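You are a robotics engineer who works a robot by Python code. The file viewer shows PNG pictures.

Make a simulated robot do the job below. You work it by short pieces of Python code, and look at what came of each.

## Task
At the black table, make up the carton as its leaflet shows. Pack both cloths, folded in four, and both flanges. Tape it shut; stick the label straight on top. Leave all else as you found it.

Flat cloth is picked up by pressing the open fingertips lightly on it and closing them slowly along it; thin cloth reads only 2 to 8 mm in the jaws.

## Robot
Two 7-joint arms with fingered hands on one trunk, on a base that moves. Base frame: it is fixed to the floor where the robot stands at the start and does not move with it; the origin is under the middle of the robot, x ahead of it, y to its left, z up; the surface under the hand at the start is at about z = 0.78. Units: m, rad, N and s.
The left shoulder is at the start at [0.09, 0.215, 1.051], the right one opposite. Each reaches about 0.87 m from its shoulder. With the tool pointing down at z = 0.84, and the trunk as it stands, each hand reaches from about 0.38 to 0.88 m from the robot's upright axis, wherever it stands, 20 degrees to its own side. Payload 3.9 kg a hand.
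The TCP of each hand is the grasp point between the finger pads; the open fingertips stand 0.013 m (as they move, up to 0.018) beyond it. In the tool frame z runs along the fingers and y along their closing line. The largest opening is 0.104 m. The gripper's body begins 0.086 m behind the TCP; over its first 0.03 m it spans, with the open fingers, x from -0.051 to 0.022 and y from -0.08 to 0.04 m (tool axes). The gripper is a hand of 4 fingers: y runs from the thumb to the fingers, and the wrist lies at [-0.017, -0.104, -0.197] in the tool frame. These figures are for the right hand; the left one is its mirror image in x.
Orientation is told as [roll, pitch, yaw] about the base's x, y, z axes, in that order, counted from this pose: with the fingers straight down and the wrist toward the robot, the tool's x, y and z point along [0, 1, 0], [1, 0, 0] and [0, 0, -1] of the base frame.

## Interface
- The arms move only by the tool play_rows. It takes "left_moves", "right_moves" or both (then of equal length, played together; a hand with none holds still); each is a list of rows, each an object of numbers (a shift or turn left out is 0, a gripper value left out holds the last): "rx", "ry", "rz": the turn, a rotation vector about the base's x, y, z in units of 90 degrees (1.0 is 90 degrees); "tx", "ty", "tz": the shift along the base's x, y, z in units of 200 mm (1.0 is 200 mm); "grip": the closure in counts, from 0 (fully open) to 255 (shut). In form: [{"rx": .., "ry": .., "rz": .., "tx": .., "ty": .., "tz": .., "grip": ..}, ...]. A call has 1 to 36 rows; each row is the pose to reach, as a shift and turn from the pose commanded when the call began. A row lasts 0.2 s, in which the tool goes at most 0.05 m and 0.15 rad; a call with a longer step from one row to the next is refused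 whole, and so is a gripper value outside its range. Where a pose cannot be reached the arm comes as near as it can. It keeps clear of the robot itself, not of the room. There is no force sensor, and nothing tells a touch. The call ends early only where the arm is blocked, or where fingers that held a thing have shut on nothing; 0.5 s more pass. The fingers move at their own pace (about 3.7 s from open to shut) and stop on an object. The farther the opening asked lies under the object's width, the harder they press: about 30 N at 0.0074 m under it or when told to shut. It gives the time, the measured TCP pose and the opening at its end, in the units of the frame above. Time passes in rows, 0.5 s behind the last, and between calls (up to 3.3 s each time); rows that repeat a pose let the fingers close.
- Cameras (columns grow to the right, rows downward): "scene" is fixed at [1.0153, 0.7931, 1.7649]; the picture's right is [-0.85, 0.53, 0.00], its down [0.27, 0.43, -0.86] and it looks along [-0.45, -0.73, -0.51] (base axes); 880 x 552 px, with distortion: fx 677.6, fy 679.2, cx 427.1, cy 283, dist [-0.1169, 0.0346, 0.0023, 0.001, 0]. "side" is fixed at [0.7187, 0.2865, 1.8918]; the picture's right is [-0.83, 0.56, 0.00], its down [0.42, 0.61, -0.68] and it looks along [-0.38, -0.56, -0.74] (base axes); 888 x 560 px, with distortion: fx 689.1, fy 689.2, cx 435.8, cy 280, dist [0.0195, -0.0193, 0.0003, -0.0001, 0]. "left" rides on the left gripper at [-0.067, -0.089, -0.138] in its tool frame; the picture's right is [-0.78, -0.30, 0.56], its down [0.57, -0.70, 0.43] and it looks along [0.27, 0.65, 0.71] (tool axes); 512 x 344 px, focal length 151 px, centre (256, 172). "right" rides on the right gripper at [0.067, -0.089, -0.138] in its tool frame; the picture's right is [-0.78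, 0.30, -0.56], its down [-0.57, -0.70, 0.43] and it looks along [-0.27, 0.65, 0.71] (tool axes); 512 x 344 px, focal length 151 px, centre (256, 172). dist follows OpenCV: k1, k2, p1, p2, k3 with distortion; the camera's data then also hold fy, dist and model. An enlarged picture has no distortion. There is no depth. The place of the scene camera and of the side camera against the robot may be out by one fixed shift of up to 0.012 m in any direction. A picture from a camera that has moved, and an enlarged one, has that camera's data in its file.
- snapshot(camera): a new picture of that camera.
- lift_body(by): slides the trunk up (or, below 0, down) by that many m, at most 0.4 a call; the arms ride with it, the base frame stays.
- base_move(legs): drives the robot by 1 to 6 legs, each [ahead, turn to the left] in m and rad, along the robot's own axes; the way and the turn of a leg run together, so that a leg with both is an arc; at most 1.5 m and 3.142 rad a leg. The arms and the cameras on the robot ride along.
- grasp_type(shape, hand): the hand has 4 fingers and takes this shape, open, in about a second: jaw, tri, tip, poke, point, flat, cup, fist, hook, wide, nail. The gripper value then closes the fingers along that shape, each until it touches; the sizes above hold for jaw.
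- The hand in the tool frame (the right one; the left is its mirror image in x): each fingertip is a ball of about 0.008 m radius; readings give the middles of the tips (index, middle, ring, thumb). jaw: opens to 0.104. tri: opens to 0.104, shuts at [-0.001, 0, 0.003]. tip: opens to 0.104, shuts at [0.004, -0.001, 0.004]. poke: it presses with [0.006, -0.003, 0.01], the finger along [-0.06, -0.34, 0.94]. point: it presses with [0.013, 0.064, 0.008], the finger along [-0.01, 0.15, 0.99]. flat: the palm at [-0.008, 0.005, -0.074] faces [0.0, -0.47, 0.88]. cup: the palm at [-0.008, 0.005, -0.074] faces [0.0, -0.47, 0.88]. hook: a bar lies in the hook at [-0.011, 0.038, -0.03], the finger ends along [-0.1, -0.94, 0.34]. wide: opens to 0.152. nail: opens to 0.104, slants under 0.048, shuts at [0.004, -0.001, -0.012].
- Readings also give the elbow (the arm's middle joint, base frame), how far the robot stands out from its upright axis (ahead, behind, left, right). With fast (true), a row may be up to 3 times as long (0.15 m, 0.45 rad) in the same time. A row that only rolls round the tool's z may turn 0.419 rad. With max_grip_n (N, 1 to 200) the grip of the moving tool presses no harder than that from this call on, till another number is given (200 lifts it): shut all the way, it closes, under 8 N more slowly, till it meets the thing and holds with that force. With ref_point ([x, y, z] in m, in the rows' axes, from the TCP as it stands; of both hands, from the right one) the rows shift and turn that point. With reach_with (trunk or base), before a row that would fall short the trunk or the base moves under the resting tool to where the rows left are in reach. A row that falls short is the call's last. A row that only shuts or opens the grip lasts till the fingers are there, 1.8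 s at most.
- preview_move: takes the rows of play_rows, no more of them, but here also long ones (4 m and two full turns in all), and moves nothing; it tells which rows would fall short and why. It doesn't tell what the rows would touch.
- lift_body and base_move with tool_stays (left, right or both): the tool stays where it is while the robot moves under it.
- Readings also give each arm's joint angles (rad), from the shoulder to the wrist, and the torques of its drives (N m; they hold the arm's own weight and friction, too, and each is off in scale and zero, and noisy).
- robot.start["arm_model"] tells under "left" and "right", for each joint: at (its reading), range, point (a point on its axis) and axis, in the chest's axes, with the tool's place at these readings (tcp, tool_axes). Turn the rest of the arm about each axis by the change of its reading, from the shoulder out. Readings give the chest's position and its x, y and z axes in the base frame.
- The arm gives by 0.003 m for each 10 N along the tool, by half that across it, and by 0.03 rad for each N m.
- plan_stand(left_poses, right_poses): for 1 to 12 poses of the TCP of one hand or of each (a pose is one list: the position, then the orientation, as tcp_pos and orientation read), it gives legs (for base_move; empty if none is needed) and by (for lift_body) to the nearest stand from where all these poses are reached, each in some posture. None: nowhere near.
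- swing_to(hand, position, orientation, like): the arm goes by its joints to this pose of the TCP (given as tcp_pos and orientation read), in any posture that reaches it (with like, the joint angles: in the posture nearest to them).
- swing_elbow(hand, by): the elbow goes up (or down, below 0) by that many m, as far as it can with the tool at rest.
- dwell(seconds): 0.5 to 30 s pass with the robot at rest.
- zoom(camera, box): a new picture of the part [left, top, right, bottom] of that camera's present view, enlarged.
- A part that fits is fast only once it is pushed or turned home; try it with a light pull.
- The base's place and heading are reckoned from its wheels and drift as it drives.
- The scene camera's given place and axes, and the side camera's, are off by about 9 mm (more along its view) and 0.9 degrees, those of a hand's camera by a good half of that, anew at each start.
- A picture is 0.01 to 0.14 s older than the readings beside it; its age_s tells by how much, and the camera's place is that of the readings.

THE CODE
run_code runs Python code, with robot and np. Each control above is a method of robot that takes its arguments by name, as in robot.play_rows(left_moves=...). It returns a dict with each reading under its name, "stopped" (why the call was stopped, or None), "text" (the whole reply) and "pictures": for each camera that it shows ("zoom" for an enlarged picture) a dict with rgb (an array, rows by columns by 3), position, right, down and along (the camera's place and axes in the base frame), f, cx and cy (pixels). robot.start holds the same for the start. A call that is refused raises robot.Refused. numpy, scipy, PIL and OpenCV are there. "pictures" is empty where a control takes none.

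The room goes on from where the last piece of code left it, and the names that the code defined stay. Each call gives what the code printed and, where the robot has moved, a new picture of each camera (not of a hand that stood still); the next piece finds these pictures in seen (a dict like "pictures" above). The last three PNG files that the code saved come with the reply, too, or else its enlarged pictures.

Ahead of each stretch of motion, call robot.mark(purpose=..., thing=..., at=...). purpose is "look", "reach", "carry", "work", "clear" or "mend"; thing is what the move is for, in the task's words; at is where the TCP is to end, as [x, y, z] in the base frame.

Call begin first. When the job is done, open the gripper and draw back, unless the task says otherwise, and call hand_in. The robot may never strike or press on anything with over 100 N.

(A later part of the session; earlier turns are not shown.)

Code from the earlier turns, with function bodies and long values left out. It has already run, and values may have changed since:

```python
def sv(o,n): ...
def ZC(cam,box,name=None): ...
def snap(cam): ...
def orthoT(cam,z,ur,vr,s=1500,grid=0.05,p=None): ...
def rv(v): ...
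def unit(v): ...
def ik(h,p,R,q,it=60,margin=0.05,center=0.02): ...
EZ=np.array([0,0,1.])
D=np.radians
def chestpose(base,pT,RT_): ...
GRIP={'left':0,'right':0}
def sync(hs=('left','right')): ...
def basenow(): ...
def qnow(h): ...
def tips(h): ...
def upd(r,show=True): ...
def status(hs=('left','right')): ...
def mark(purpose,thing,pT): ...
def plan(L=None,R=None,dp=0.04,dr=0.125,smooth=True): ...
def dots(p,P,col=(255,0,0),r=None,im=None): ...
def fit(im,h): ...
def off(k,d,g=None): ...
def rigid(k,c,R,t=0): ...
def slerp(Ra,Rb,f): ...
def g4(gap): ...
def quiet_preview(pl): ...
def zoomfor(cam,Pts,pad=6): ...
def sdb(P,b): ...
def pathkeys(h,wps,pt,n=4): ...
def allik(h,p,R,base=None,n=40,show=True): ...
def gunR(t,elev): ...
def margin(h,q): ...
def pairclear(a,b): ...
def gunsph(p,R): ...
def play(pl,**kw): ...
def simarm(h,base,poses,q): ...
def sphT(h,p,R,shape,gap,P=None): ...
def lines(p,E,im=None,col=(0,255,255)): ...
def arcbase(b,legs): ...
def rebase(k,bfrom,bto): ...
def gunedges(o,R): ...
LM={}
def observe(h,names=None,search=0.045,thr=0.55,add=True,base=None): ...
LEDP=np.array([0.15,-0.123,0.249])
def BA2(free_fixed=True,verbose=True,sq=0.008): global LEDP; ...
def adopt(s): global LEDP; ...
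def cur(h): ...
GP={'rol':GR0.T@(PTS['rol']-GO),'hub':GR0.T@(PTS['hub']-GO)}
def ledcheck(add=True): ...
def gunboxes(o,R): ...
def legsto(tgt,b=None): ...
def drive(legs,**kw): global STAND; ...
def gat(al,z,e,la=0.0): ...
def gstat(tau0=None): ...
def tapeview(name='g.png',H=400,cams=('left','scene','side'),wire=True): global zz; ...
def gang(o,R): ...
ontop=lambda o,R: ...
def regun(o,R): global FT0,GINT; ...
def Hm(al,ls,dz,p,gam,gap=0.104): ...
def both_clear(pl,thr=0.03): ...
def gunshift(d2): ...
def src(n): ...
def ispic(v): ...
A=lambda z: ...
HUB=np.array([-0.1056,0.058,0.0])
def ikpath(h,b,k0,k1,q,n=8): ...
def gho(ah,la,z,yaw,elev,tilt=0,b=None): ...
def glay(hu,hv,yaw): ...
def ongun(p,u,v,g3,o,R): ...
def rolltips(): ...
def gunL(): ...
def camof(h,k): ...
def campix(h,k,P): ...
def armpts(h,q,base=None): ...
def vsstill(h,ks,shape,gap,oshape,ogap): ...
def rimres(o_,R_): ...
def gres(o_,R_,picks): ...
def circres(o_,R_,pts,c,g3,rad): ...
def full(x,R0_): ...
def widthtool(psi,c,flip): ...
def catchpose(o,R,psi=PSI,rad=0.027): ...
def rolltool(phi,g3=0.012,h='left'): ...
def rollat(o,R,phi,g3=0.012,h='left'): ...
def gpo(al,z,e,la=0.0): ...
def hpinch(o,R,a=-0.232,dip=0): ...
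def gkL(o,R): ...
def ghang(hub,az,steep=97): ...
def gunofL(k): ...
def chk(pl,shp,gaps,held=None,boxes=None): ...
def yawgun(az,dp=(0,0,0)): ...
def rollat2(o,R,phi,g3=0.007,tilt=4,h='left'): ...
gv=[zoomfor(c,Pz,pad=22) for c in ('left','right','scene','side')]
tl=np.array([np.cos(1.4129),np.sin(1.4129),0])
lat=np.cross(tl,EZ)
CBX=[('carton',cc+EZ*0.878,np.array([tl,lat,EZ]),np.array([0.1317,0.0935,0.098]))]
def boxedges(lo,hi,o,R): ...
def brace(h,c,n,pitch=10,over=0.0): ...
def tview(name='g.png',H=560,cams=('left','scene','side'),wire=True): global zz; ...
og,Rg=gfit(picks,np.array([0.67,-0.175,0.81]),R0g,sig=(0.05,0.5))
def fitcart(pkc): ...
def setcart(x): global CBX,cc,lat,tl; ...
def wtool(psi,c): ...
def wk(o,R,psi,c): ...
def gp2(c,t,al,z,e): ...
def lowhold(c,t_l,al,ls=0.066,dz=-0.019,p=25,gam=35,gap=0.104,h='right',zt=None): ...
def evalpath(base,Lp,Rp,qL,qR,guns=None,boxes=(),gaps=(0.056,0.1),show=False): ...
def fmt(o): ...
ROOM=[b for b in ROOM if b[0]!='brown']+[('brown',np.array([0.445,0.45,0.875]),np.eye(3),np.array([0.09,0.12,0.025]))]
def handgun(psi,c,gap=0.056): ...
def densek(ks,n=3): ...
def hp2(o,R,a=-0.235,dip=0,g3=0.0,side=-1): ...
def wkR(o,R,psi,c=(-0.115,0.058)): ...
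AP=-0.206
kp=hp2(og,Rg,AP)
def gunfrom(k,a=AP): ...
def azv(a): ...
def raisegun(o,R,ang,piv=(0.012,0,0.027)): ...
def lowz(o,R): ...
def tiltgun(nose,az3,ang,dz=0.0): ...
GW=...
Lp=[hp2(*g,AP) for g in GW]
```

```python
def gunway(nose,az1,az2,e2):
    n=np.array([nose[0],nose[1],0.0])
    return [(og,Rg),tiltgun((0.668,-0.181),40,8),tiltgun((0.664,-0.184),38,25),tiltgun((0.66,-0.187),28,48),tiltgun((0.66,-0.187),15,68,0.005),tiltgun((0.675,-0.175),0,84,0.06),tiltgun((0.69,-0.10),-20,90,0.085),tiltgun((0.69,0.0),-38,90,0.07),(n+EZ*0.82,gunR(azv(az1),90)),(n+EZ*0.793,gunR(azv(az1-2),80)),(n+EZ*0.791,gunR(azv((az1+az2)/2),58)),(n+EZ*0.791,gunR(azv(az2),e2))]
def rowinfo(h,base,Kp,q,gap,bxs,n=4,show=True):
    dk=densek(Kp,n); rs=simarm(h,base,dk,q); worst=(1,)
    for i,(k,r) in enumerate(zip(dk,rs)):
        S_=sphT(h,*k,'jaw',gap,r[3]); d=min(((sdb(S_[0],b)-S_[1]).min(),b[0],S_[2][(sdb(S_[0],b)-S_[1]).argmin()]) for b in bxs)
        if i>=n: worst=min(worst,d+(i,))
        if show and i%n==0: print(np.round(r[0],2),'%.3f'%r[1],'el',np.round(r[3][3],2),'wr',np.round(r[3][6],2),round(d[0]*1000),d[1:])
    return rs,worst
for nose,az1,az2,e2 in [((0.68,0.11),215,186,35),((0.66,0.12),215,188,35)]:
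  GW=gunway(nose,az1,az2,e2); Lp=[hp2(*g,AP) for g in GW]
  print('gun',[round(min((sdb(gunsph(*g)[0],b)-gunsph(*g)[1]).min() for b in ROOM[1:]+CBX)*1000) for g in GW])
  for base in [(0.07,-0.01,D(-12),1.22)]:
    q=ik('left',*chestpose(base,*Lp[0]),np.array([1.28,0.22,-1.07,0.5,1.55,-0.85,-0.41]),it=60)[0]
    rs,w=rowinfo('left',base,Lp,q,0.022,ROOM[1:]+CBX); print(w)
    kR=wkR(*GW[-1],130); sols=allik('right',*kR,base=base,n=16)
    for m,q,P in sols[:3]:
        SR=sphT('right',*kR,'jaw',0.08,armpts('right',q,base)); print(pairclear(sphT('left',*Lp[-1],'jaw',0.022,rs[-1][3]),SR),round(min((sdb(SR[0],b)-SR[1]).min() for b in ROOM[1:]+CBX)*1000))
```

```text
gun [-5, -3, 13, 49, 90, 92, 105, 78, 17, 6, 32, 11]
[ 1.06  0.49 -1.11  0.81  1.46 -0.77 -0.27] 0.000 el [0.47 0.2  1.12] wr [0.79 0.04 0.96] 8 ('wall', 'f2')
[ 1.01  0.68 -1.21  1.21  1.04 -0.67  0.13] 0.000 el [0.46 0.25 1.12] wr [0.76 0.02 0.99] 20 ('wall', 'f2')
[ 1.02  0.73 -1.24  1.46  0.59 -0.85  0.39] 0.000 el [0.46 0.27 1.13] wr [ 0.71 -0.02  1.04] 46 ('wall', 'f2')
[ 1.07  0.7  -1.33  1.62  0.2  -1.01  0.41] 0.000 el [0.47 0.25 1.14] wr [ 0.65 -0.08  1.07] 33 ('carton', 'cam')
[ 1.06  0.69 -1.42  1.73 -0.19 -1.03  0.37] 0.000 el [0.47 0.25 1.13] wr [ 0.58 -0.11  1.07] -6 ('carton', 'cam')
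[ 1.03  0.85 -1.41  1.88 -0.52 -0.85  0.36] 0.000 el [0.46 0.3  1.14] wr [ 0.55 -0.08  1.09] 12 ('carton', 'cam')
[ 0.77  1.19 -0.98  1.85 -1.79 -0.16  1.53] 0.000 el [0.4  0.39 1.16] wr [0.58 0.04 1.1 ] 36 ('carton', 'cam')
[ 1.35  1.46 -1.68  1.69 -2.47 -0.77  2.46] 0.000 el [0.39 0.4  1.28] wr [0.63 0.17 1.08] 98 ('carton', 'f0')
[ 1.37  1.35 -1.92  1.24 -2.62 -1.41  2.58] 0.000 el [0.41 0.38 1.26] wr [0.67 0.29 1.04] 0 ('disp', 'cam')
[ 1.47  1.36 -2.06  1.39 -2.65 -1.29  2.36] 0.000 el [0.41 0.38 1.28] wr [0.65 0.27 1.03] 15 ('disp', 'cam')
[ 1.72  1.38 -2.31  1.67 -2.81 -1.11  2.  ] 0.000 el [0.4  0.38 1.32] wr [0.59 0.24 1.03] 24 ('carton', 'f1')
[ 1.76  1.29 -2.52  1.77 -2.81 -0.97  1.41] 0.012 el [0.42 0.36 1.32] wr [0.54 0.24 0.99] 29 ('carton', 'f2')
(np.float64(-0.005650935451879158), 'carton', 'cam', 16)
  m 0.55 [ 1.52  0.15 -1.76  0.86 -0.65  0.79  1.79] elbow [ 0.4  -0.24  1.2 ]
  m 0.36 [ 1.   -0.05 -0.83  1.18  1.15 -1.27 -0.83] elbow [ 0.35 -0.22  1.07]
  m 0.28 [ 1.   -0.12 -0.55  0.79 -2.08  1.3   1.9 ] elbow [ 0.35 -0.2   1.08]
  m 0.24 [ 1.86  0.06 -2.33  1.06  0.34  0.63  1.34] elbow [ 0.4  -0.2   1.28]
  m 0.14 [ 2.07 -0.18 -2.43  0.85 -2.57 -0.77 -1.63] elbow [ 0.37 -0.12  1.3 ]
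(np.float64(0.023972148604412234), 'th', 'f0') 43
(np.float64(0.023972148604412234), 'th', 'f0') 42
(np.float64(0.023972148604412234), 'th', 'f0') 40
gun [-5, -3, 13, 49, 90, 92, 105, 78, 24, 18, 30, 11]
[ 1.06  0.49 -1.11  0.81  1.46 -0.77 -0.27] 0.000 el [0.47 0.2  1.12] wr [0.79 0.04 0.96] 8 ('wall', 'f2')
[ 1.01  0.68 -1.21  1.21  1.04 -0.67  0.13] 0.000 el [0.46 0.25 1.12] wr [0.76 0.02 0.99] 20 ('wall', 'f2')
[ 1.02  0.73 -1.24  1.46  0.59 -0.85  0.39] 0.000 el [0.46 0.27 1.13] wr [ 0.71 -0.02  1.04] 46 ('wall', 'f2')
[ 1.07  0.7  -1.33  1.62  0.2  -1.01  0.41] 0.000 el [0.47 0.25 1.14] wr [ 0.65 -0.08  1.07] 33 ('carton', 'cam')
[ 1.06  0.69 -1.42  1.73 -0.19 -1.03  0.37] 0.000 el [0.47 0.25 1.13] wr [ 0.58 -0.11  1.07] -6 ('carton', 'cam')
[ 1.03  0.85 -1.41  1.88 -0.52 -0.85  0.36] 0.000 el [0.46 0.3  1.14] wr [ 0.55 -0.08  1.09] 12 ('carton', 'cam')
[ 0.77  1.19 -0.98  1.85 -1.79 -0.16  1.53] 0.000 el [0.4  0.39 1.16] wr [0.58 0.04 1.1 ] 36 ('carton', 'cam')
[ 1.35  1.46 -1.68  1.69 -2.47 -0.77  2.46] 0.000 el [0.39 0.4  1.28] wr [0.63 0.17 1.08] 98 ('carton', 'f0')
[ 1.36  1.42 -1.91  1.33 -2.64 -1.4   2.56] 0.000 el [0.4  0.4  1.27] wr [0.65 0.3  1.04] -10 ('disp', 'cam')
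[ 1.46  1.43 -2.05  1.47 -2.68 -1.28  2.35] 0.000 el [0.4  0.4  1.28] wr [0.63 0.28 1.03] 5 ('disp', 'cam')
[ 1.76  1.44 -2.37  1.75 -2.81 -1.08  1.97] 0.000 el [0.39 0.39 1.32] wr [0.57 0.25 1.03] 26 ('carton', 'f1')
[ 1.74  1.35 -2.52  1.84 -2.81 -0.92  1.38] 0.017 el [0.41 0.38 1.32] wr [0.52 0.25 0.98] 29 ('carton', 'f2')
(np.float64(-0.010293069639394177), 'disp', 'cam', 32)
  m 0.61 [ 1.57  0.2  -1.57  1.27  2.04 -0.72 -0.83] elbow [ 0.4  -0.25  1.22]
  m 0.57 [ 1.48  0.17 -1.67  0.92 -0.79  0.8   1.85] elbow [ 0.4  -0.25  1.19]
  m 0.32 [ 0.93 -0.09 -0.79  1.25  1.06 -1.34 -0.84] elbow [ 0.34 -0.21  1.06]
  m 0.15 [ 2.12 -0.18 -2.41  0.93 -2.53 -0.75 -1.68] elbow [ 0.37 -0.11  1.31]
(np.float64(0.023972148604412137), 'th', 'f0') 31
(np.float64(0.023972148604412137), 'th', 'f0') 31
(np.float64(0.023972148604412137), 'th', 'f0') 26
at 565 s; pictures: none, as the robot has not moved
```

```python
AP=-0.222
b0=basenow(); legP=[[0.17,D(-8)]]; bP=arcbase(b0,legP); bP=(bP[0],bP[1],bP[2],1.17); print(np.round(bP,3))
kp=hp2(og,Rg,AP)
hov=rebase(off(kp,EZ*0.11),bP,b0); print(hov[0])
Rk=[off(cur('right'),-tl*0.02+EZ*0.12),(np.array([0.56,-0.17,1.09]),slerp(cur('right')[1],hov[1],0.6)),hov]
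rs,w=rowinfo('right',b0,[cur('right')]+Rk,qnow('right'),0.07,ROOM+CBX)
GW=[(og,Rg),tiltgun((0.668,-0.181),40,8),tiltgun((0.664,-0.184),40,25),tiltgun((0.66,-0.187),44,48),tiltgun((0.66,-0.187),52,68,0.003),tiltgun((0.675,-0.17),62,84,0.04),tiltgun((0.70,-0.08),74,90,0.07),tiltgun((0.72,0.02),82,90,0.07)]
Rp=[off(kp,EZ*0.11)]+[hp2(*g,AP) for g in GW]
print('pick..'); rs,w=rowinfo('right',bP,Rp,rs[-1][0],0.03,ROOM[1:]+CBX); qH=rs[-1][0]
def wkL(o,R,psi,c=(-0.115,0.058)): return wkR(o,R,psi,c)
for psi in (110,120):
    kL=wkL(*GW[-1],psi); print(psi,np.round(kL[0],3)); sols=allik('left',*kL,base=bP,n=16)
    for m,q,P in sols[:2]:
        SL=sphT('left',*kL,'jaw',0.085,armpts('left',q,bP)); print(pairclear(SL,sphT('right',*Rp[-1],'jaw',0.022,rs[-1][3])),min((round((sdb(SL[0],b)-SL[1]).min()*1000),b[0]) for b in ROOM+CBX))
GPK=(np.array([0.70,-0.07,0.792]),gunR(azv(95),-5.3)); print('park',lowz(*GPK),(GPK[0]+GPK[1]@[-0.285,0.016,0]))
allik('left',*wkL(*GPK,115),base=bP,n=16); print(); allik('right',*wkR(*GPK,125),base=bP,n=16)
```

```text
[0.036 0.092 0.271 1.17 ]
[0.668  0.0386 0.9924]
[-0.77  1.01  0.03  1.71  0.21  0.62  2.08] 0.000 el [-0.01 -0.41  1.14] wr [ 0.33 -0.36  0.96] 12 ('carton', 'th')
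[-1.09  1.1   0.41  1.92  0.21  0.59  2.29] 0.000 el [-0.04 -0.43  1.22] wr [ 0.33 -0.38  1.08] 66 ('carton', 'f2')
[-0.94  1.79  0.74  2.03  1.19 -0.78  1.75] 0.000 el [ 0.14 -0.4   1.33] wr [ 0.47 -0.22  1.22] 101 ('carton', 'f2')
[-1.1   2.52  0.81  1.78  1.37 -0.97  2.05] 0.125 el [ 0.25 -0.25  1.39] wr [ 0.51 -0.04  1.2 ] 73 ('carton', 'th')
pick..
[-1.1   2.52  0.81  1.78  1.37 -0.97  2.05] 0.125 el [ 0.37 -0.24  1.31] wr [ 0.66 -0.07  1.12] 13 ('wall', 'f0')
[-1.1   2.52  0.63  1.87  1.23 -0.79  2.22] 0.176 el [ 0.37 -0.24  1.31] wr [ 0.63 -0.09  1.06] 13 ('wall', 'f0')
[-1.1   2.52  0.62  1.87  1.06 -0.77  2.42] 0.142 el [ 0.37 -0.24  1.31] wr [ 0.64 -0.09  1.06] 24 ('wall', 'f0')
[-1.1   2.52  0.61  1.85  0.88 -0.71  2.7 ] 0.073 el [ 0.37 -0.24  1.31] wr [ 0.64 -0.08  1.07] 53 ('wall', 'f0')
[-1.1   2.28  0.64  1.96  0.48 -0.66  2.95] 0.021 el [ 0.33 -0.3   1.29] wr [ 0.61 -0.1   1.09] 63 ('carton', 'arm')
[-0.37  1.32 -0.06  2.11 -0.18 -0.48  2.8 ] 0.000 el [ 0.21 -0.38  1.1 ] wr [ 0.54 -0.18  1.05] -9 ('carton', 'arm')
[-0.51  1.03  0.2   2.11  0.11 -0.06  2.43] 0.000 el [ 0.15 -0.37  1.04] wr [ 0.53 -0.24  1.05] -2 ('carton', 'arm')
[-0.32  1.15  0.05  2.07  0.38  0.05  2.29] 0.000 el [ 0.2  -0.37  1.05] wr [ 0.56 -0.2   1.07] 10 ('carton', 'arm')
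[ 0.03  1.14 -0.25  2.03  0.53 -0.02  2.13] 0.000 el [ 0.27 -0.34  1.04] wr [ 0.6  -0.12  1.07] 18 ('carton', 'arm')
110 [0.662 0.027 0.977]
  m 0.86 [ 1.19  0.46 -1.44  1.59 -0.11 -0.29  0.08] elbow [0.31 0.45 1.09]
  m 0.67 [ 1.15  0.43 -1.13  1.45 -2.19  0.3   2.05] elbow [0.31 0.44 1.08]
  m 0.58 [ 0.73  0.18 -0.94  1.68  0.44 -0.59 -1.06] elbow [0.25 0.38 0.97]
  m 0.15 [ 2.08  0.29 -2.07  1.68  2.71  0.57 -1.76] elbow [0.33 0.33 1.31]
(np.float64(0.03755911086040445), 'f2', 'th') (14, 'carton')
(np.float64(0.03755911086040445), 'f2', 'th') (14, 'carton')
120 [0.662 0.027 0.977]
  m 0.90 [ 1.46  0.5  -1.64  1.59  0.09 -0.24  0.29] elbow [0.33 0.44 1.16]
  m 0.75 [ 1.65  0.48 -1.81  1.43 -0.75 -0.1   1.34] elbow [0.34 0.42 1.21]
  m 0.43 [ 0.73  0.03 -0.53  1.39 -2.28  0.84  1.48] elbow [0.26 0.35 0.97]
  m 0.29 [ 0.62 -0.11 -0.66  1.63  0.51 -0.96 -1.37] elbow [0.24 0.31 0.95]
  m 0.23 [ 2.21  0.23 -2.16  1.65  2.63  0.44 -1.4 ] elbow [0.32 0.3  1.34]
(np.float64(0.026364106253671634), 'f2', 'th') (28, 'carton')
(np.float64(0.026364106253671634), 'f2', 'th') (28, 'carton')
park 0.7800035156891797 [0.6751 0.2142 0.7816]
  m 0.64 [ 1.47  0.23 -1.69  0.91 -1.7   0.39 -1.98] elbow [0.35 0.37 1.14]
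  m 0.59 [ 1.05  0.19 -1.25  1.22  0.59 -0.72  1.44] elbow [0.31 0.38 1.04]
  m 0.21 [ 1.77  0.12 -2.35  1.01 -0.41  0.01 -2.6 ] elbow [0.36 0.32 1.21]

  m 0.48 [ 1.42  0.74 -1.64  1.38 -2.38  1.5  -2.07] elbow [ 0.47 -0.12  1.17]
  m 0.43 [ 1.63  0.7  -2.13  1.68  0.91 -1.38  1.53] elbow [ 0.47 -0.1   1.22]
  m 0.32 [ 0.44 -0.08 -0.27  1.34 -0.81 -1.48  0.31] elbow [ 0.29 -0.02  0.92]
  m 0.05 [ 0.39 -0.35  0.17  1.66  2.11  1.3   2.95] elbow [0.26 0.03 0.93]
at 565 s; pictures: none, as the robot has not moved
```

```python
for base in [bP,(0.04,0.12,D(5),1.17),(0.04,0.2,D(-5),1.17)]:
    print('BASE',np.round(base,2)); sols=allik('right',*kp,base=base,n=30)
    for m,q,P in sols[:3]:
        rs,w=rowinfo('right',base,Rp[1:],q,0.03,ROOM[1:]+CBX,show=(base is bP)); print('->',max(r[1] for r in rs).round(4),min(margin('right',r[0]) for r in rs).round(2),w)
```

```text
BASE [0.04 0.09 0.27 1.17]
  m 0.69 [ 1.18  0.6  -1.41  0.82  0.96 -1.32  1.75] elbow [ 0.46 -0.11  1.1 ]
  m 0.55 [ 0.97  0.26 -0.36  0.58 -0.01 -1.41  1.41] elbow [ 0.43 -0.05  1.04]
  m 0.39 [ 1.22  0.54 -1.1   0.42 -2.33  1.27 -1.79] elbow [ 0.46 -0.09  1.11]
  m 0.39 [ 1.02 -0.01  0.87  0.82  2.11  1.3  -2.3 ] elbow [ 0.41 -0.    1.03]
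  m 0.36 [ 1.1   0.01  0.7   0.4  -1.01 -1.24  1.24] elbow [0.42 0.   1.06]
  m 0.34 [ 1.33 -0.06  1.91  0.4  -2.15 -1.03  1.24] elbow [0.43 0.03 1.09]
[ 1.18  0.6  -1.41  0.82  0.96 -1.32  1.74] 0.000 el [ 0.46 -0.11  1.1 ] wr [0.78 0.03 0.96] 13 ('wall', 'f0')
[ 1.1   0.84 -1.34  1.24  0.76 -1.32  2.02] 0.000 el [ 0.45 -0.18  1.11] wr [0.74 0.01 0.99] 24 ('wall', 'f0')
[ 0.94  1.13 -1.18  1.66  0.59 -1.23  2.26] 0.000 el [ 0.41 -0.26  1.12] wr [ 0.69 -0.03  1.03] 40 ('carton', 'arm')
[ 0.52  1.49 -0.88  2.05  0.26 -0.92  2.64] 0.000 el [ 0.33 -0.35  1.15] wr [ 0.61 -0.1   1.06] 21 ('carton', 'arm')
[-0.36  1.29 -0.05  2.12 -0.16 -0.48  2.76] 0.000 el [ 0.2  -0.38  1.09] wr [ 0.54 -0.18  1.05] -9 ('carton', 'arm')
[-0.51  1.03  0.2   2.11  0.13 -0.07  2.41] 0.000 el [ 0.15 -0.37  1.04] wr [ 0.53 -0.24  1.05] -1 ('carton', 'arm')
[-0.32  1.15  0.05  2.07  0.4   0.05  2.27] 0.000 el [ 0.2  -0.37  1.05] wr [ 0.56 -0.2   1.07] 11 ('carton', 'arm')
[ 0.03  1.14 -0.24  2.03  0.54 -0.02  2.12] 0.000 el [ 0.27 -0.34  1.04] wr [ 0.6  -0.12  1.07] 19 ('carton', 'arm')
-> 0.0001 0.07 (np.float64(-0.008595197187269941), 'carton', 'arm', 16)
[ 0.97  0.26 -0.36  0.58 -0.   -1.41  1.41] 0.000 el [ 0.43 -0.05  1.04] wr [0.78 0.03 0.96] -17 ('carton', 'arm')
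[ 0.73  0.31 -0.29  1.04 -0.12 -1.46  1.49] 0.000 el [ 0.4  -0.09  0.99] wr [0.74 0.01 0.99] -46 ('carton', 'arm')
[ 0.51  0.35 -0.16  1.49 -0.14 -1.43  1.51] 0.000 el [ 0.36 -0.13  0.95] wr [ 0.69 -0.03  1.03] -64 ('carton', 'arm')
[ 0.2   0.33  0.02  1.97 -0.05 -1.22  1.51] 0.000 el [ 0.27 -0.17  0.91] wr [ 0.61 -0.1   1.06] -71 ('carton', 'arm')
[-0.1   0.33  0.22  2.23  0.35 -0.9   1.39] 0.000 el [ 0.19 -0.2   0.9 ] wr [ 0.54 -0.18  1.05] -36 ('carton', 'arm')
[-0.25  0.47  0.43  2.26  1.   -0.67  1.19] 0.000 el [ 0.15 -0.25  0.92] wr [ 0.53 -0.24  1.05] 20 ('carton', 'arm')
[-0.12  0.54  0.36  2.19  1.25 -0.67  1.1 ] 0.000 el [ 0.2  -0.26  0.93] wr [ 0.56 -0.2   1.07] 14 ('carton', 'arm')
[ 0.06  0.52  0.15  2.1   1.17 -0.67  1.12] 0.000 el [ 0.25 -0.23  0.92] wr [ 0.6  -0.12  1.07] -32 ('carton', 'arm')
-> 0.0 0.25 (np.float64(-0.07201660899818271), 'carton', 'arm', 9)
[ 1.23  0.54 -1.15  0.42 -2.28  1.26 -1.79] 0.000 el [ 0.46 -0.09  1.11] wr [0.78 0.03 0.96] 13 ('wall', 'f0')
[ 1.25  0.84 -1.37  0.93 -2.2   1.21 -1.42] 0.000 el [ 0.46 -0.16  1.15] wr [0.74 0.01 0.99] 24 ('wall', 'f0')
[ 1.29  1.18 -1.42  1.4  -2.24  1.07 -1.09] 0.000 el [ 0.43 -0.24  1.19] wr [ 0.69 -0.03  1.03] 53 ('wall', 'f0')
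[ 1.19  1.61 -1.36  1.9  -2.51  0.81 -0.65] 0.000 el [ 0.35 -0.33  1.23] wr [ 0.61 -0.1   1.06] 67 ('carton', 'arm')
[-0.41  1.58  0.24  2.08 -2.8   0.45 -0.53] 0.000 el [ 0.23 -0.39  1.18] wr [ 0.54 -0.18  1.05] 34 ('carton', 'arm')
[-0.71  1.42  0.49  1.94 -2.42 -0.1  -0.9 ] 0.000 el [ 0.18 -0.4   1.16] wr [ 0.53 -0.24  1.05] 39 ('carton', 'arm')
[-0.39  1.67  0.12  1.83 -2.19 -0.35 -0.94] 0.000 el [ 0.24 -0.38  1.2 ] wr [ 0.56 -0.2   1.07] 50 ('carton', 'arm')
[ 0.38  1.57 -0.55  1.81 -2.33 -0.25 -0.85] 0.000 el [ 0.31 -0.36  1.17] wr [ 0.6  -0.12  1.07] 54 ('carton', 'arm')
-> 0.0001 0.05 (np.float64(0.02409481088567379), 'wall', 'f0', 4)
BASE [0.04 0.12 0.09 1.17]
BASE [ 0.04  0.2  -0.09  1.17]
at 565 s; pictures: none, as the robot has not moved
```

```python
bP=(bP[0],bP[1],bP[2],1.22)
GW=[(og,Rg),tiltgun((0.668,-0.181),42,8),tiltgun((0.664,-0.184),52,25),tiltgun((0.662,-0.187),66,48),tiltgun((0.67,-0.185),78,68,0.012),tiltgun((0.70,-0.16),82,84,0.05),tiltgun((0.72,-0.06),82,90,0.085),tiltgun((0.74,0.04),82,90,0.09)]
Rp=[off(kp,EZ*0.11)]+[hp2(*g,AP) for g in GW]
q=ik('right',*chestpose(bP,*Rp[0]),np.array([1.3,0.7,-1.5,0.82,0.96,-1.32,1.75]),it=60)[0]
rs,w=rowinfo('right',bP,Rp,q,0.03,ROOM[1:]+CBX); print(w)
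print('gun',[min((round((sdb(gunsph(*g)[0],b)-gunsph(*g)[1]).min()*1000),b[0]) for b in ROOM[1:]+CBX) for g in GW])
hov=rebase(off(kp,EZ*0.13),bP,b0); print(hov[0]); pR,RR=cur('right')
for mid_ in [(np.array([0.50,-0.02,1.10]),slerp(RR,hov[1],0.25)),(np.array([0.58,-0.05,1.08]),slerp(RR,hov[1],0.3))]:
    Rk=[off(cur('right'),-tl*0.01+EZ*0.10+lat*0.02),mid_,(np.array([0.64,0.03,1.05]),slerp(RR,hov[1],0.6)),hov]
    print('in'); rs,w=rowinfo('right',b0,[cur('right')]+Rk,qnow('right'),0.07,ROOM+CBX); print(w)
```

```text
[ 1.27  0.72 -1.43  0.99  1.03 -1.41  1.76] 0.000 el [ 0.47 -0.13  1.19] wr [0.78 0.03 1.07] 13 ('wall', 'f0')
[ 1.15  0.43 -1.49  0.54  1.01 -1.18  1.7 ] 0.000 el [ 0.45 -0.06  1.12] wr [0.78 0.03 0.96] 13 ('wall', 'f0')
[ 1.06  0.78 -1.4   1.17  0.72 -1.22  2.05] 0.000 el [ 0.45 -0.17  1.14] wr [0.74 0.01 0.99] 29 ('wall', 'f0')
[ 0.85  1.15 -1.23  1.73  0.47 -1.06  2.23] 0.000 el [ 0.4  -0.28  1.16] wr [ 0.66 -0.03  1.03] 19 ('carton', 'arm')
[ 0.28  1.54 -0.81  2.03  0.05 -0.46  2.59] 0.000 el [ 0.29 -0.36  1.2 ] wr [ 0.58 -0.13  1.06] 21 ('carton', 'arm')
[-0.39  1.35 -0.09  1.91  0.02  0.16  2.48] 0.000 el [ 0.2  -0.38  1.15] wr [ 0.56 -0.23  1.06] 19 ('carton', 'arm')
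[-0.33  1.37 -0.11  1.77  0.34  0.48  2.37] 0.000 el [ 0.21 -0.38  1.16] wr [ 0.58 -0.28  1.06] 44 ('carton', 'arm')
[-0.13  1.28 -0.21  1.89  0.51  0.28  2.23] 0.000 el [ 0.24 -0.37  1.13] wr [ 0.6  -0.2   1.08] 28 ('carton', 'arm')
[ 0.13  1.04 -0.35  1.93  0.56 -0.01  2.03] 0.000 el [ 0.29 -0.32  1.07] wr [ 0.62 -0.1   1.09] 44 ('carton', 'arm')
(np.float64(0.012090978687011561), 'carton', 'arm', 19)
gun [(-5, 'wall'), (4, 'wall'), (63, 'wall'), (42, 'carton'), (31, 'carton'), (54, 'carton'), (59, 'carton'), (51, 'lab')]
[0.668  0.0386 0.9624]
in
[-0.77  1.01  0.03  1.71  0.21  0.62  2.08] 0.000 el [-0.01 -0.41  1.14] wr [ 0.33 -0.36  0.96] 12 ('carton', 'th')
[-0.97  1.14  0.31  1.86  0.26  0.57  2.24] 0.000 el [-0.01 -0.43  1.2 ] wr [ 0.35 -0.38  1.06] 45 ('carton', 'f2')
[-0.45  1.51  0.09  2.3   0.39 -0.5   2.39] 0.000 el [ 0.12 -0.42  1.23] wr [ 0.4  -0.13  1.17] 84 ('carton', 'f2')
[ 0.8   1.18 -0.8   1.74  0.8  -1.17  1.9 ] 0.000 el [ 0.28 -0.29  1.2 ] wr [ 0.55 -0.02  1.18] 82 ('carton', 'th')
[ 1.17  0.69 -1.16  0.99  0.83 -1.53  1.68] 0.000 el [ 0.33 -0.13  1.19] wr [0.62 0.07 1.12] 69 ('carton', 'th')
(np.float64(0.03854848443793047), 'carton', 'f2', 5)
in
[-0.77  1.01  0.03  1.71  0.21  0.62  2.08] 0.000 el [-0.01 -0.41  1.14] wr [ 0.33 -0.36  0.96] 12 ('carton', 'th')
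[-0.97  1.14  0.31  1.86  0.26  0.57  2.24] 0.000 el [-0.01 -0.43  1.2 ] wr [ 0.35 -0.38  1.06] 45 ('carton', 'f2')
[ 0.    1.66 -0.35  2.04  0.58 -0.37  2.32] 0.000 el [ 0.17 -0.39  1.27] wr [ 0.48 -0.16  1.16] 92 ('carton', 'f2')
[ 0.81  1.19 -0.82  1.74  0.81 -1.17  1.9 ] 0.000 el [ 0.28 -0.29  1.2 ] wr [ 0.55 -0.02  1.18] 82 ('carton', 'th')
[ 1.17  0.69 -1.17  1.    0.84 -1.53  1.68] 0.000 el [ 0.33 -0.13  1.19] wr [0.62 0.07 1.12] 69 ('carton', 'th')
(np.float64(0.03350559753056782), 'carton', 'f2', 5)
at 565 s; pictures: none, as the robot has not moved
```

```python
bP=(bP[0],bP[1],bP[2],1.21)
gH=GW[-1]; PSI1=115; kL=wkL(*gH,PSI1)
wait=(kL[0]-kL[1][:,2]*0.12+np.array([-0.02,0.14,0.04]),kL[1]); waitb=rebase(wait,bP,b0); print(np.round(wait[0],3),np.round(waitb[0],3))
rs,w=rowinfo('left',b0,[cur('left'),waitb],qnow('left'),0.09,ROOM+CBX)
def hubgun(hub,az,e): R=gunR(azv(az),e); return np.array(hub)-R@HUB,R
hubP=GPK[0]+GPK[1]@HUB; print('hubP',hubP)
PW=[gH,hubgun((0.68,0.055,0.985),25,82),hubgun((0.68,0.055,0.965),60,58),hubgun((0.685,0.05,0.93),86,28),hubgun(hubP+[0,0,0.03],95,2),GPK]
Lp=[wait,off(kL,-kL[1][:,2]*0.08)]+[wkL(*g,PSI1) for g in PW]
rs,w=rowinfo('left',bP,Lp,rs[-1][0],0.06,ROOM+CBX); print(w)
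print('gun',[min((round((sdb(gunsph(*g)[0],b)-gunsph(*g)[1]).min()*1000),b[0]) for b in ROOM[1:]+CBX) for g in PW],[round(lowz(*g),3) for g in PW])
hov=rebase(off(kp,EZ*0.12+np.array([-0.04,-0.01,0])),bP,b0)
Rk=[off(cur('right'),-tl*0.01+EZ*0.10+lat*0.02,0),(np.array([0.54,-0.04,1.09]),slerp(RR,hov[1],0.28),60),(np.array([0.62,0.02,1.05]),slerp(RR,hov[1],0.6),120),hov+(g4(0.047),)]
Lk=[(cur('left')[0]*0.4+waitb[0]*0.6+EZ*0.02,slerp(cur('left')[1],waitb[1],0.5),30),waitb+(30,),waitb+(30,),waitb+(30,)]
GRIP['left']=0
pl=plan(pathkeys('left',Lk,np.zeros(3)),pathkeys('right',Rk,np.zeros(3))); chk(pl,{'left':'jaw','right':'jaw'},{'left':0.1,'right':0.07},None,ROOM+CBX); print(quiet_preview(pl)[:200])
```

```text
[0.555 0.202 1.088] [0.374 0.216 1.128]
[ 1.3   0.41 -1.7   1.39 -1.55 -1.05  2.13] 0.000 el [0.12 0.41 1.19] wr [0.32 0.12 1.06] 36 ('carton', 'cam')
[ 1.96  1.19 -2.    2.04 -1.8  -0.15  2.37] 0.000 el [-0.02  0.51  1.4 ] wr [0.24 0.29 1.21] 161 ('carton', 'f0')
hubP [0.6904 0.0401 0.84  ]
[ 1.97  1.19 -2.01  2.04 -1.79 -0.15  2.36] 0.000 el [0.2  0.55 1.36] wr [0.43 0.29 1.17] 149 ('carton', 'f0')
[ 1.84  0.62 -2.01  1.73 -0.83 -0.35  1.49] 0.000 el [0.32 0.44 1.31] wr [0.49 0.15 1.11] 51 ('carton', 'f0')
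[ 1.44  0.49 -1.63  1.33 -1.14 -0.04  1.44] 0.000 el [0.33 0.44 1.2 ] wr [0.56 0.14 1.08] 48 ('carton', 'f0')
[ 2.04  0.19 -2.22  1.54  0.26 -0.65  1.27] 0.000 el [0.34 0.31 1.33] wr [0.54 0.07 1.09] 25 ('carton', 'cam')
[ 1.91  0.07 -1.95  1.3   1.04 -0.91  1.03] 0.000 el [0.35 0.29 1.29] wr [0.59 0.03 1.11] 59 ('carton', 'cam')
[ 1.65  0.14 -1.72  1.2   1.07 -0.94  1.35] 0.000 el [0.36 0.32 1.23] wr [0.62 0.07 1.09] 60 ('carton', 'th')
[ 1.33  0.21 -1.62  1.2   0.74 -0.66  1.69] 0.000 el [0.34 0.37 1.14] wr [0.61 0.12 1.  ] 26 ('lab', 'f2')
[ 1.17  0.2  -1.53  1.13  0.62 -0.53  1.68] 0.000 el [0.32 0.37 1.1 ] wr [0.61 0.13 0.96] 6 ('lab', 'f2')
(np.float64(0.006323700074021856), 'lab', 'f2', 28)
gun [(51, 'lab'), (31, 'lab'), (64, 'carton'), (60, 'lab'), (28, 'blue'), (24, 'lab')] [np.float64(0.87), np.float64(0.86), np.float64(0.833), np.float64(0.817), np.float64(0.796), np.float64(0.78)]
left n 20 ik 0.0001 m 0.48 [ 2.   1.2 -2.   2.  -1.8 -0.2  2.4] box [(51, 0, 'carton'), (91, 1, 'carton'), (132, 2, 'carton'), (145, 0, 'brown')]
right n 20 ik 0.0001 m 0.14 [ 1.1  0.8 -1.1  1.3  0.8 -1.6  1.8] box [(15, 0, 'carton'), (21, 1, 'carton'), (28, 18, 'carton'), (28, 19, 'carton')]
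arms [285, 294, 303, 313, 316, 300, 278, 256, 236, 217, 204, 200, 179, 151, 131, 114, 100, 90, 87, 89]
every row is in reach
left fingertips at the last pose, as now bent (base frame): [[0.416, 0.018, 1.12], [0.423, 0.014, 1.139], [0.429, 0.013, 1.16], [0.45, 0.09, 1.129]]
right fingertips at the last
at 567 s; pictures: scene, left, side
```

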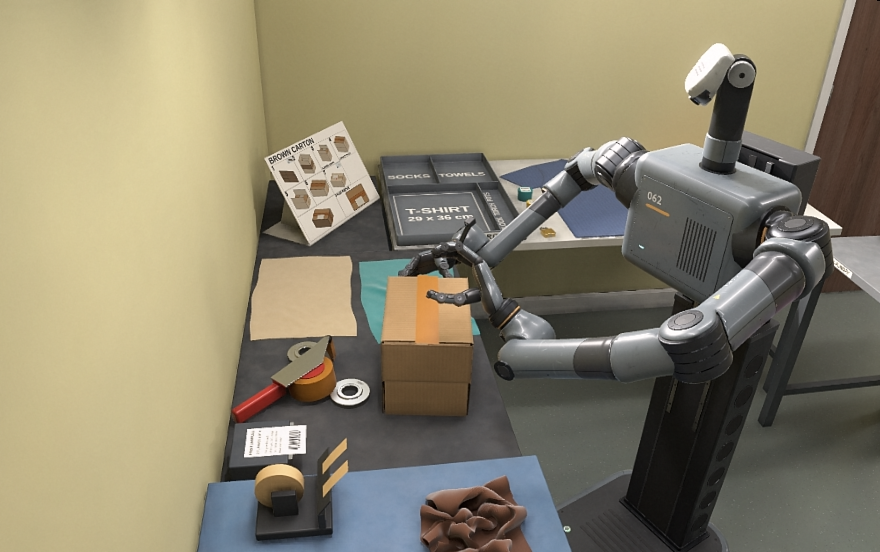

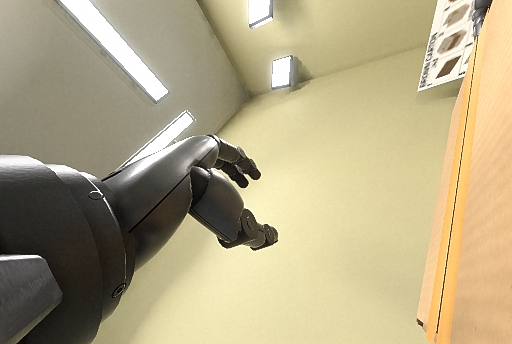

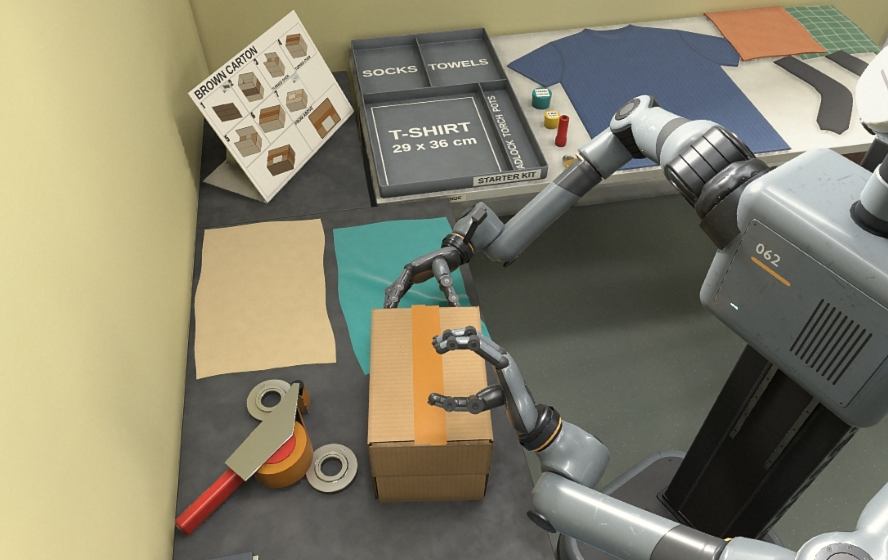

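```python
wait=(np.array([0.59,0.23,1.06]),kL[1]); waitb=rebase(wait,bP,b0)
mark('mend','tape gun',kp[0])
upd(robot.grasp_type(shape='jaw',hand='left')); GRIP['left']=0
Lk=[(cur('left')[0]*0.4+waitb[0]*0.6+EZ*0.02,slerp(cur('left')[1],waitb[1],0.5),30),waitb+(40,),waitb+(40,),waitb+(40,)]
pl=plan(pathkeys('left',Lk,np.zeros(3)),pathkeys('right',Rk,np.zeros(3))); chk(pl,{'left':'jaw','right':'jaw'},{'left':0.1,'right':0.07},None,ROOM+CBX); t=quiet_preview(pl); assert t.startswith('every row'),t
play(pl,max_grip_n=200); status()
```

```text
left n 20 ik 0.0001 m 0.43 [ 2.   1.1 -2.1  1.9 -1.9 -0.3  2.5] box [(48, 0, 'carton'), (86, 1, 'carton'), (128, 2, 'carton'), (142, 0, 'brown')]
right n 20 ik 0.0001 m 0.14 [ 1.1  0.8 -1.1  1.3  0.8 -1.6  1.8] box [(15, 0, 'carton'), (21, 1, 'carton'), (28, 18, 'carton'), (28, 19, 'carton')]
arms [286, 297, 309, 324, 330, 318, 296, 274, 253, 231, 213, 205, 205, 183, 160, 139, 119, 100, 85, 80]
t 574.8 base [-0.124  0.035  0.411  1.251]
left tcp [0.4055 0.2489 1.1003] err [ 0.2  0.1 -0.2] mm [-0.1 -0.1  0.1] gap 0.0882 q [ 1.99  1.09 -2.14  1.87 -1.91 -0.31  2.5 ] tau [14.67, 1.74, 7.27, -1.15, 0.65, -0.6, -0.22]
right tcp [0.6294 0.0238 0.9621] err [-0.5  0.7 -0.4] mm [ 0.3  0.1 -0. ] gap 0.0476 q [ 1.06  0.83 -1.1   1.29  0.81 -1.62  1.78] tau [19.39, 7.16, 9.1, 1.64, -1.3, -0.1, 0.06]
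at 575 s; pictures: scene, right, left, side
```

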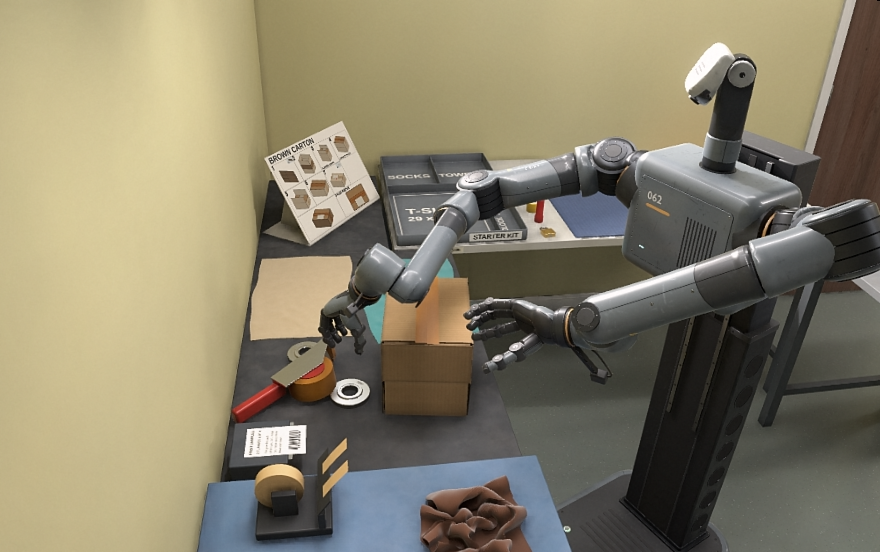

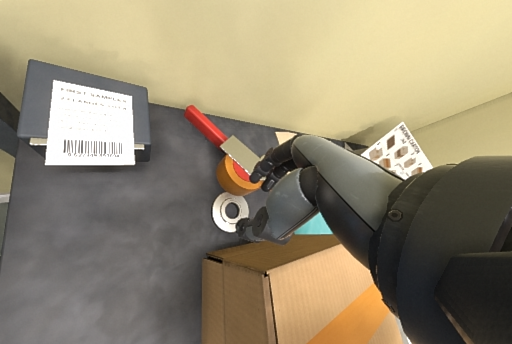

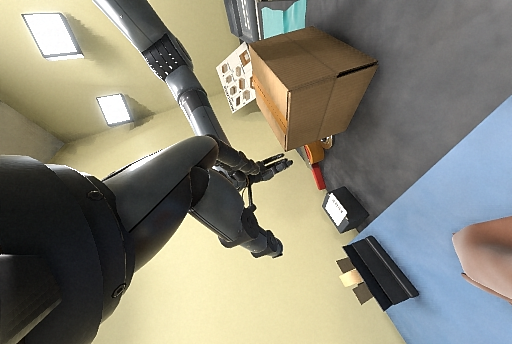

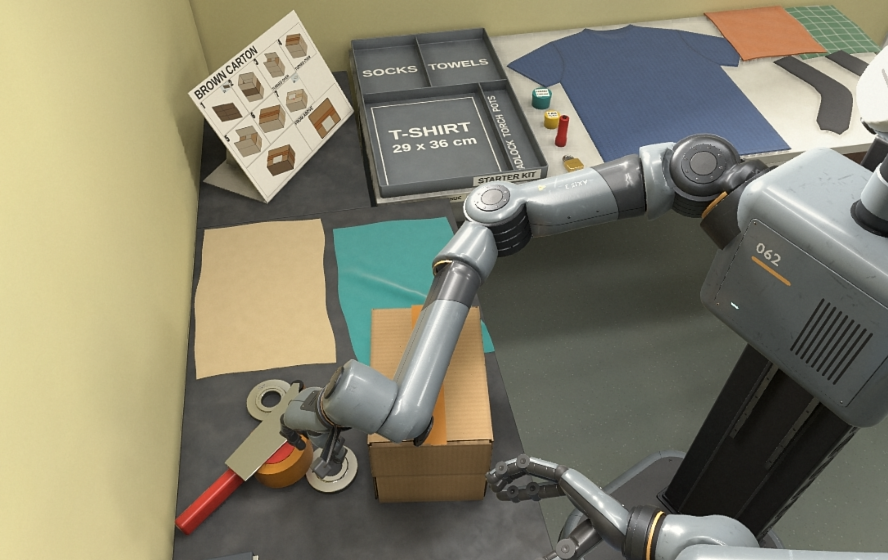

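```python
drive([[0.17,float(D(-8))]])
upd(robot.lift_body(by=-0.04)); sync(); status()
print(list(LM.keys()))
for n in ('b1','b2','b3','b4','f2'):
    if n in LM: LM.pop(n)
observe('right'); observe('left'); ledcheck()
```

```text
base [0.034 0.089 0.264 1.252]
t 578.0 base [0.034 0.089 0.264 1.212]
left tcp [0.5891 0.225  1.0612] err [0. 0. 0.] mm [0. 0. 0.] gap 0.0882 q [ 1.99  1.09 -2.14  1.87 -1.91 -0.31  2.5 ] tau [15.28, 1.8, 6.89, -0.98, 0.72, -0.47, -0.16]
right tcp [ 0.7782 -0.0311  0.9233] err [0. 0. 0.] mm [0. 0. 0.] gap 0.0476 q [ 1.07  0.83 -1.11  1.29  0.81 -1.62  1.78] tau [19.34, 6.15, 8.74, 1.19, -1.35, -0.06, 0.08]
['LA', 'LB', 'LC', 'LD', 'TA', 'TB', 'TC', 'b1', 'b2', 'b3', 'b4', 'f2', 'lab']
right LA 0.98 (0,0) | LB 0.88 (1,0) | TA 0.11 (-5,-28) x | TB 0.20 (4,18) x
left LA 0.98 (4,-1) | LB 0.97 (5,-2) | LC 0.63 (5,-2) x | LD 0.65 (4,-2) x | lab 0.94 (-1,-4)
led ['scene none 15']
at 578 s; pictures: scene, right, left, side, 2026_zoom.png, 2027_zoom.png, 2029_zoom.png
```

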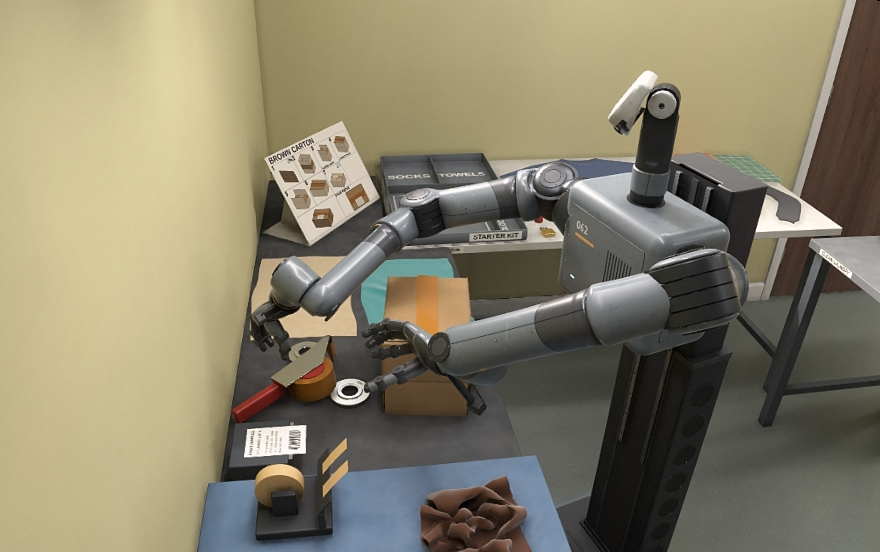

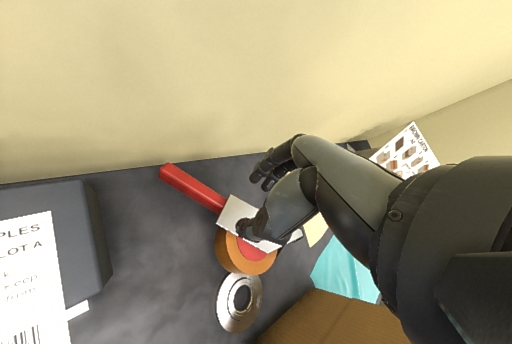

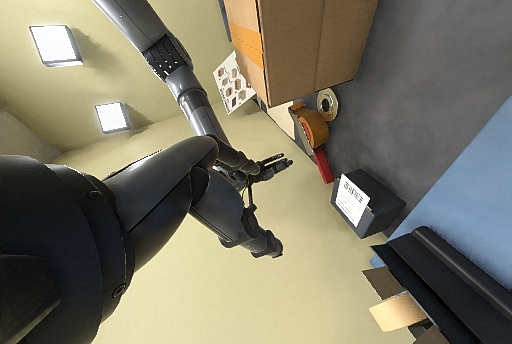

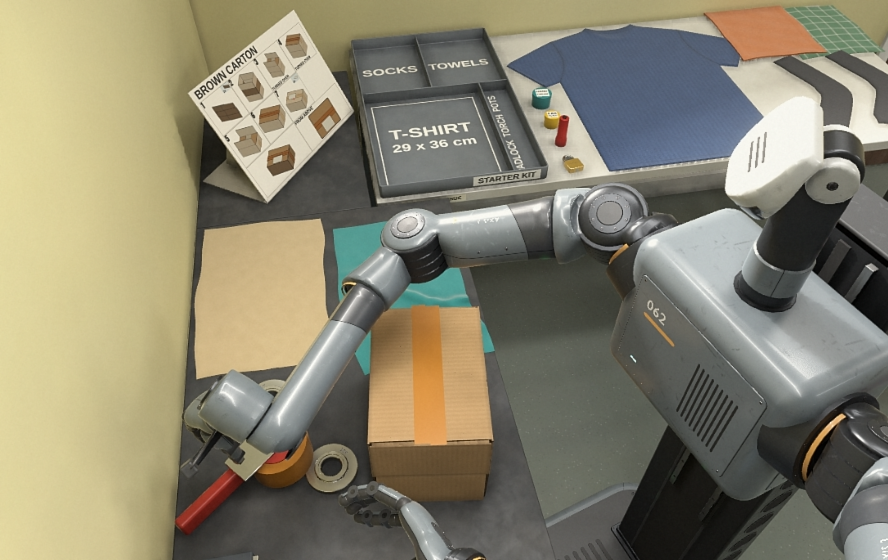

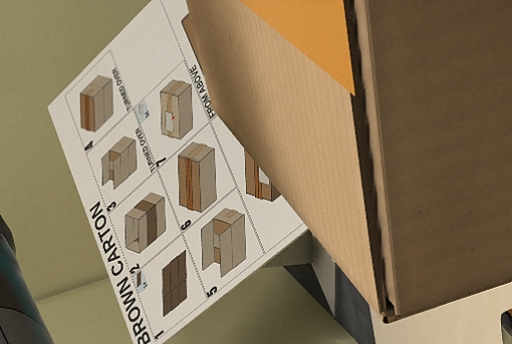

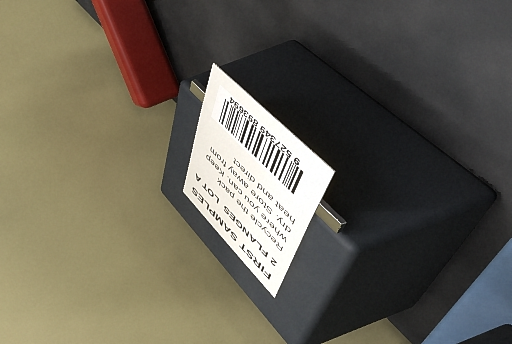

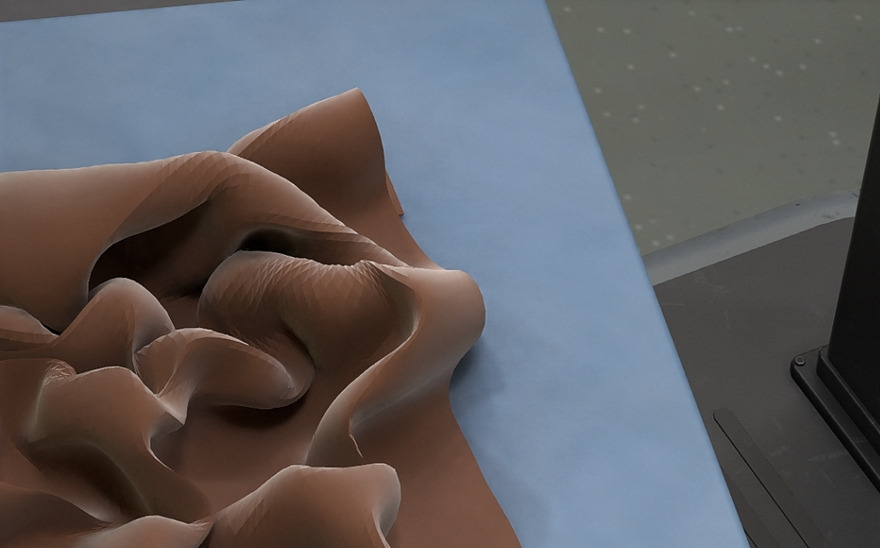

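```python
adopt(BA2(verbose=False)); status()
def gview(cams,o,R,name='a.png',H=520,pad=10,P=None,hs=()):
    global gv
    P=np.array([o+R@GP[k] for k in GP]) if P is None else P
    gv=[zoomfor(c,P,pad=pad) for c in cams]; ims=[]
    for z in gv:
        im=lines(z,gunedges(o,R))
        for h in hs: im=dots(z,tips(h),r=0.008,im=im)
        ims.append(fit(im,H))
    sv(np.hstack(ims),name)
gview(('right','left'),og,Rg,H=640,hs=('right',))
```

```text
cost 25.9 n 539 table 0.7802 led [ 0.1473 -0.1208  0.2512]
DQ deg {'left': array([ 0.11,  0.01,  0.01,  0.31, -0.05,  0.65,  0.18]), 'right': array([-0.11, -0.17,  0.05,  0.49, -0.01,  0.03,  0.11])}
t 578.0 base [0.035 0.093 0.264 1.212]
left tcp [0.59   0.2287 1.0614] err [0. 0. 0.] mm [0. 0. 0.] gap 0.0882 q [ 1.99  1.09 -2.14  1.87 -1.91 -0.31  2.5 ] tau [15.28, 1.8, 6.89, -0.98, 0.72, -0.47, -0.16]
right tcp [ 0.7791 -0.0274  0.9233] err [0. 0. 0.] mm [0. 0. 0.] gap 0.0476 q [ 1.07  0.83 -1.11  1.29  0.81 -1.62  1.78] tau [19.34, 6.15, 8.74, 1.19, -1.35, -0.06, 0.08]
at 578 s; pictures: a.png
```

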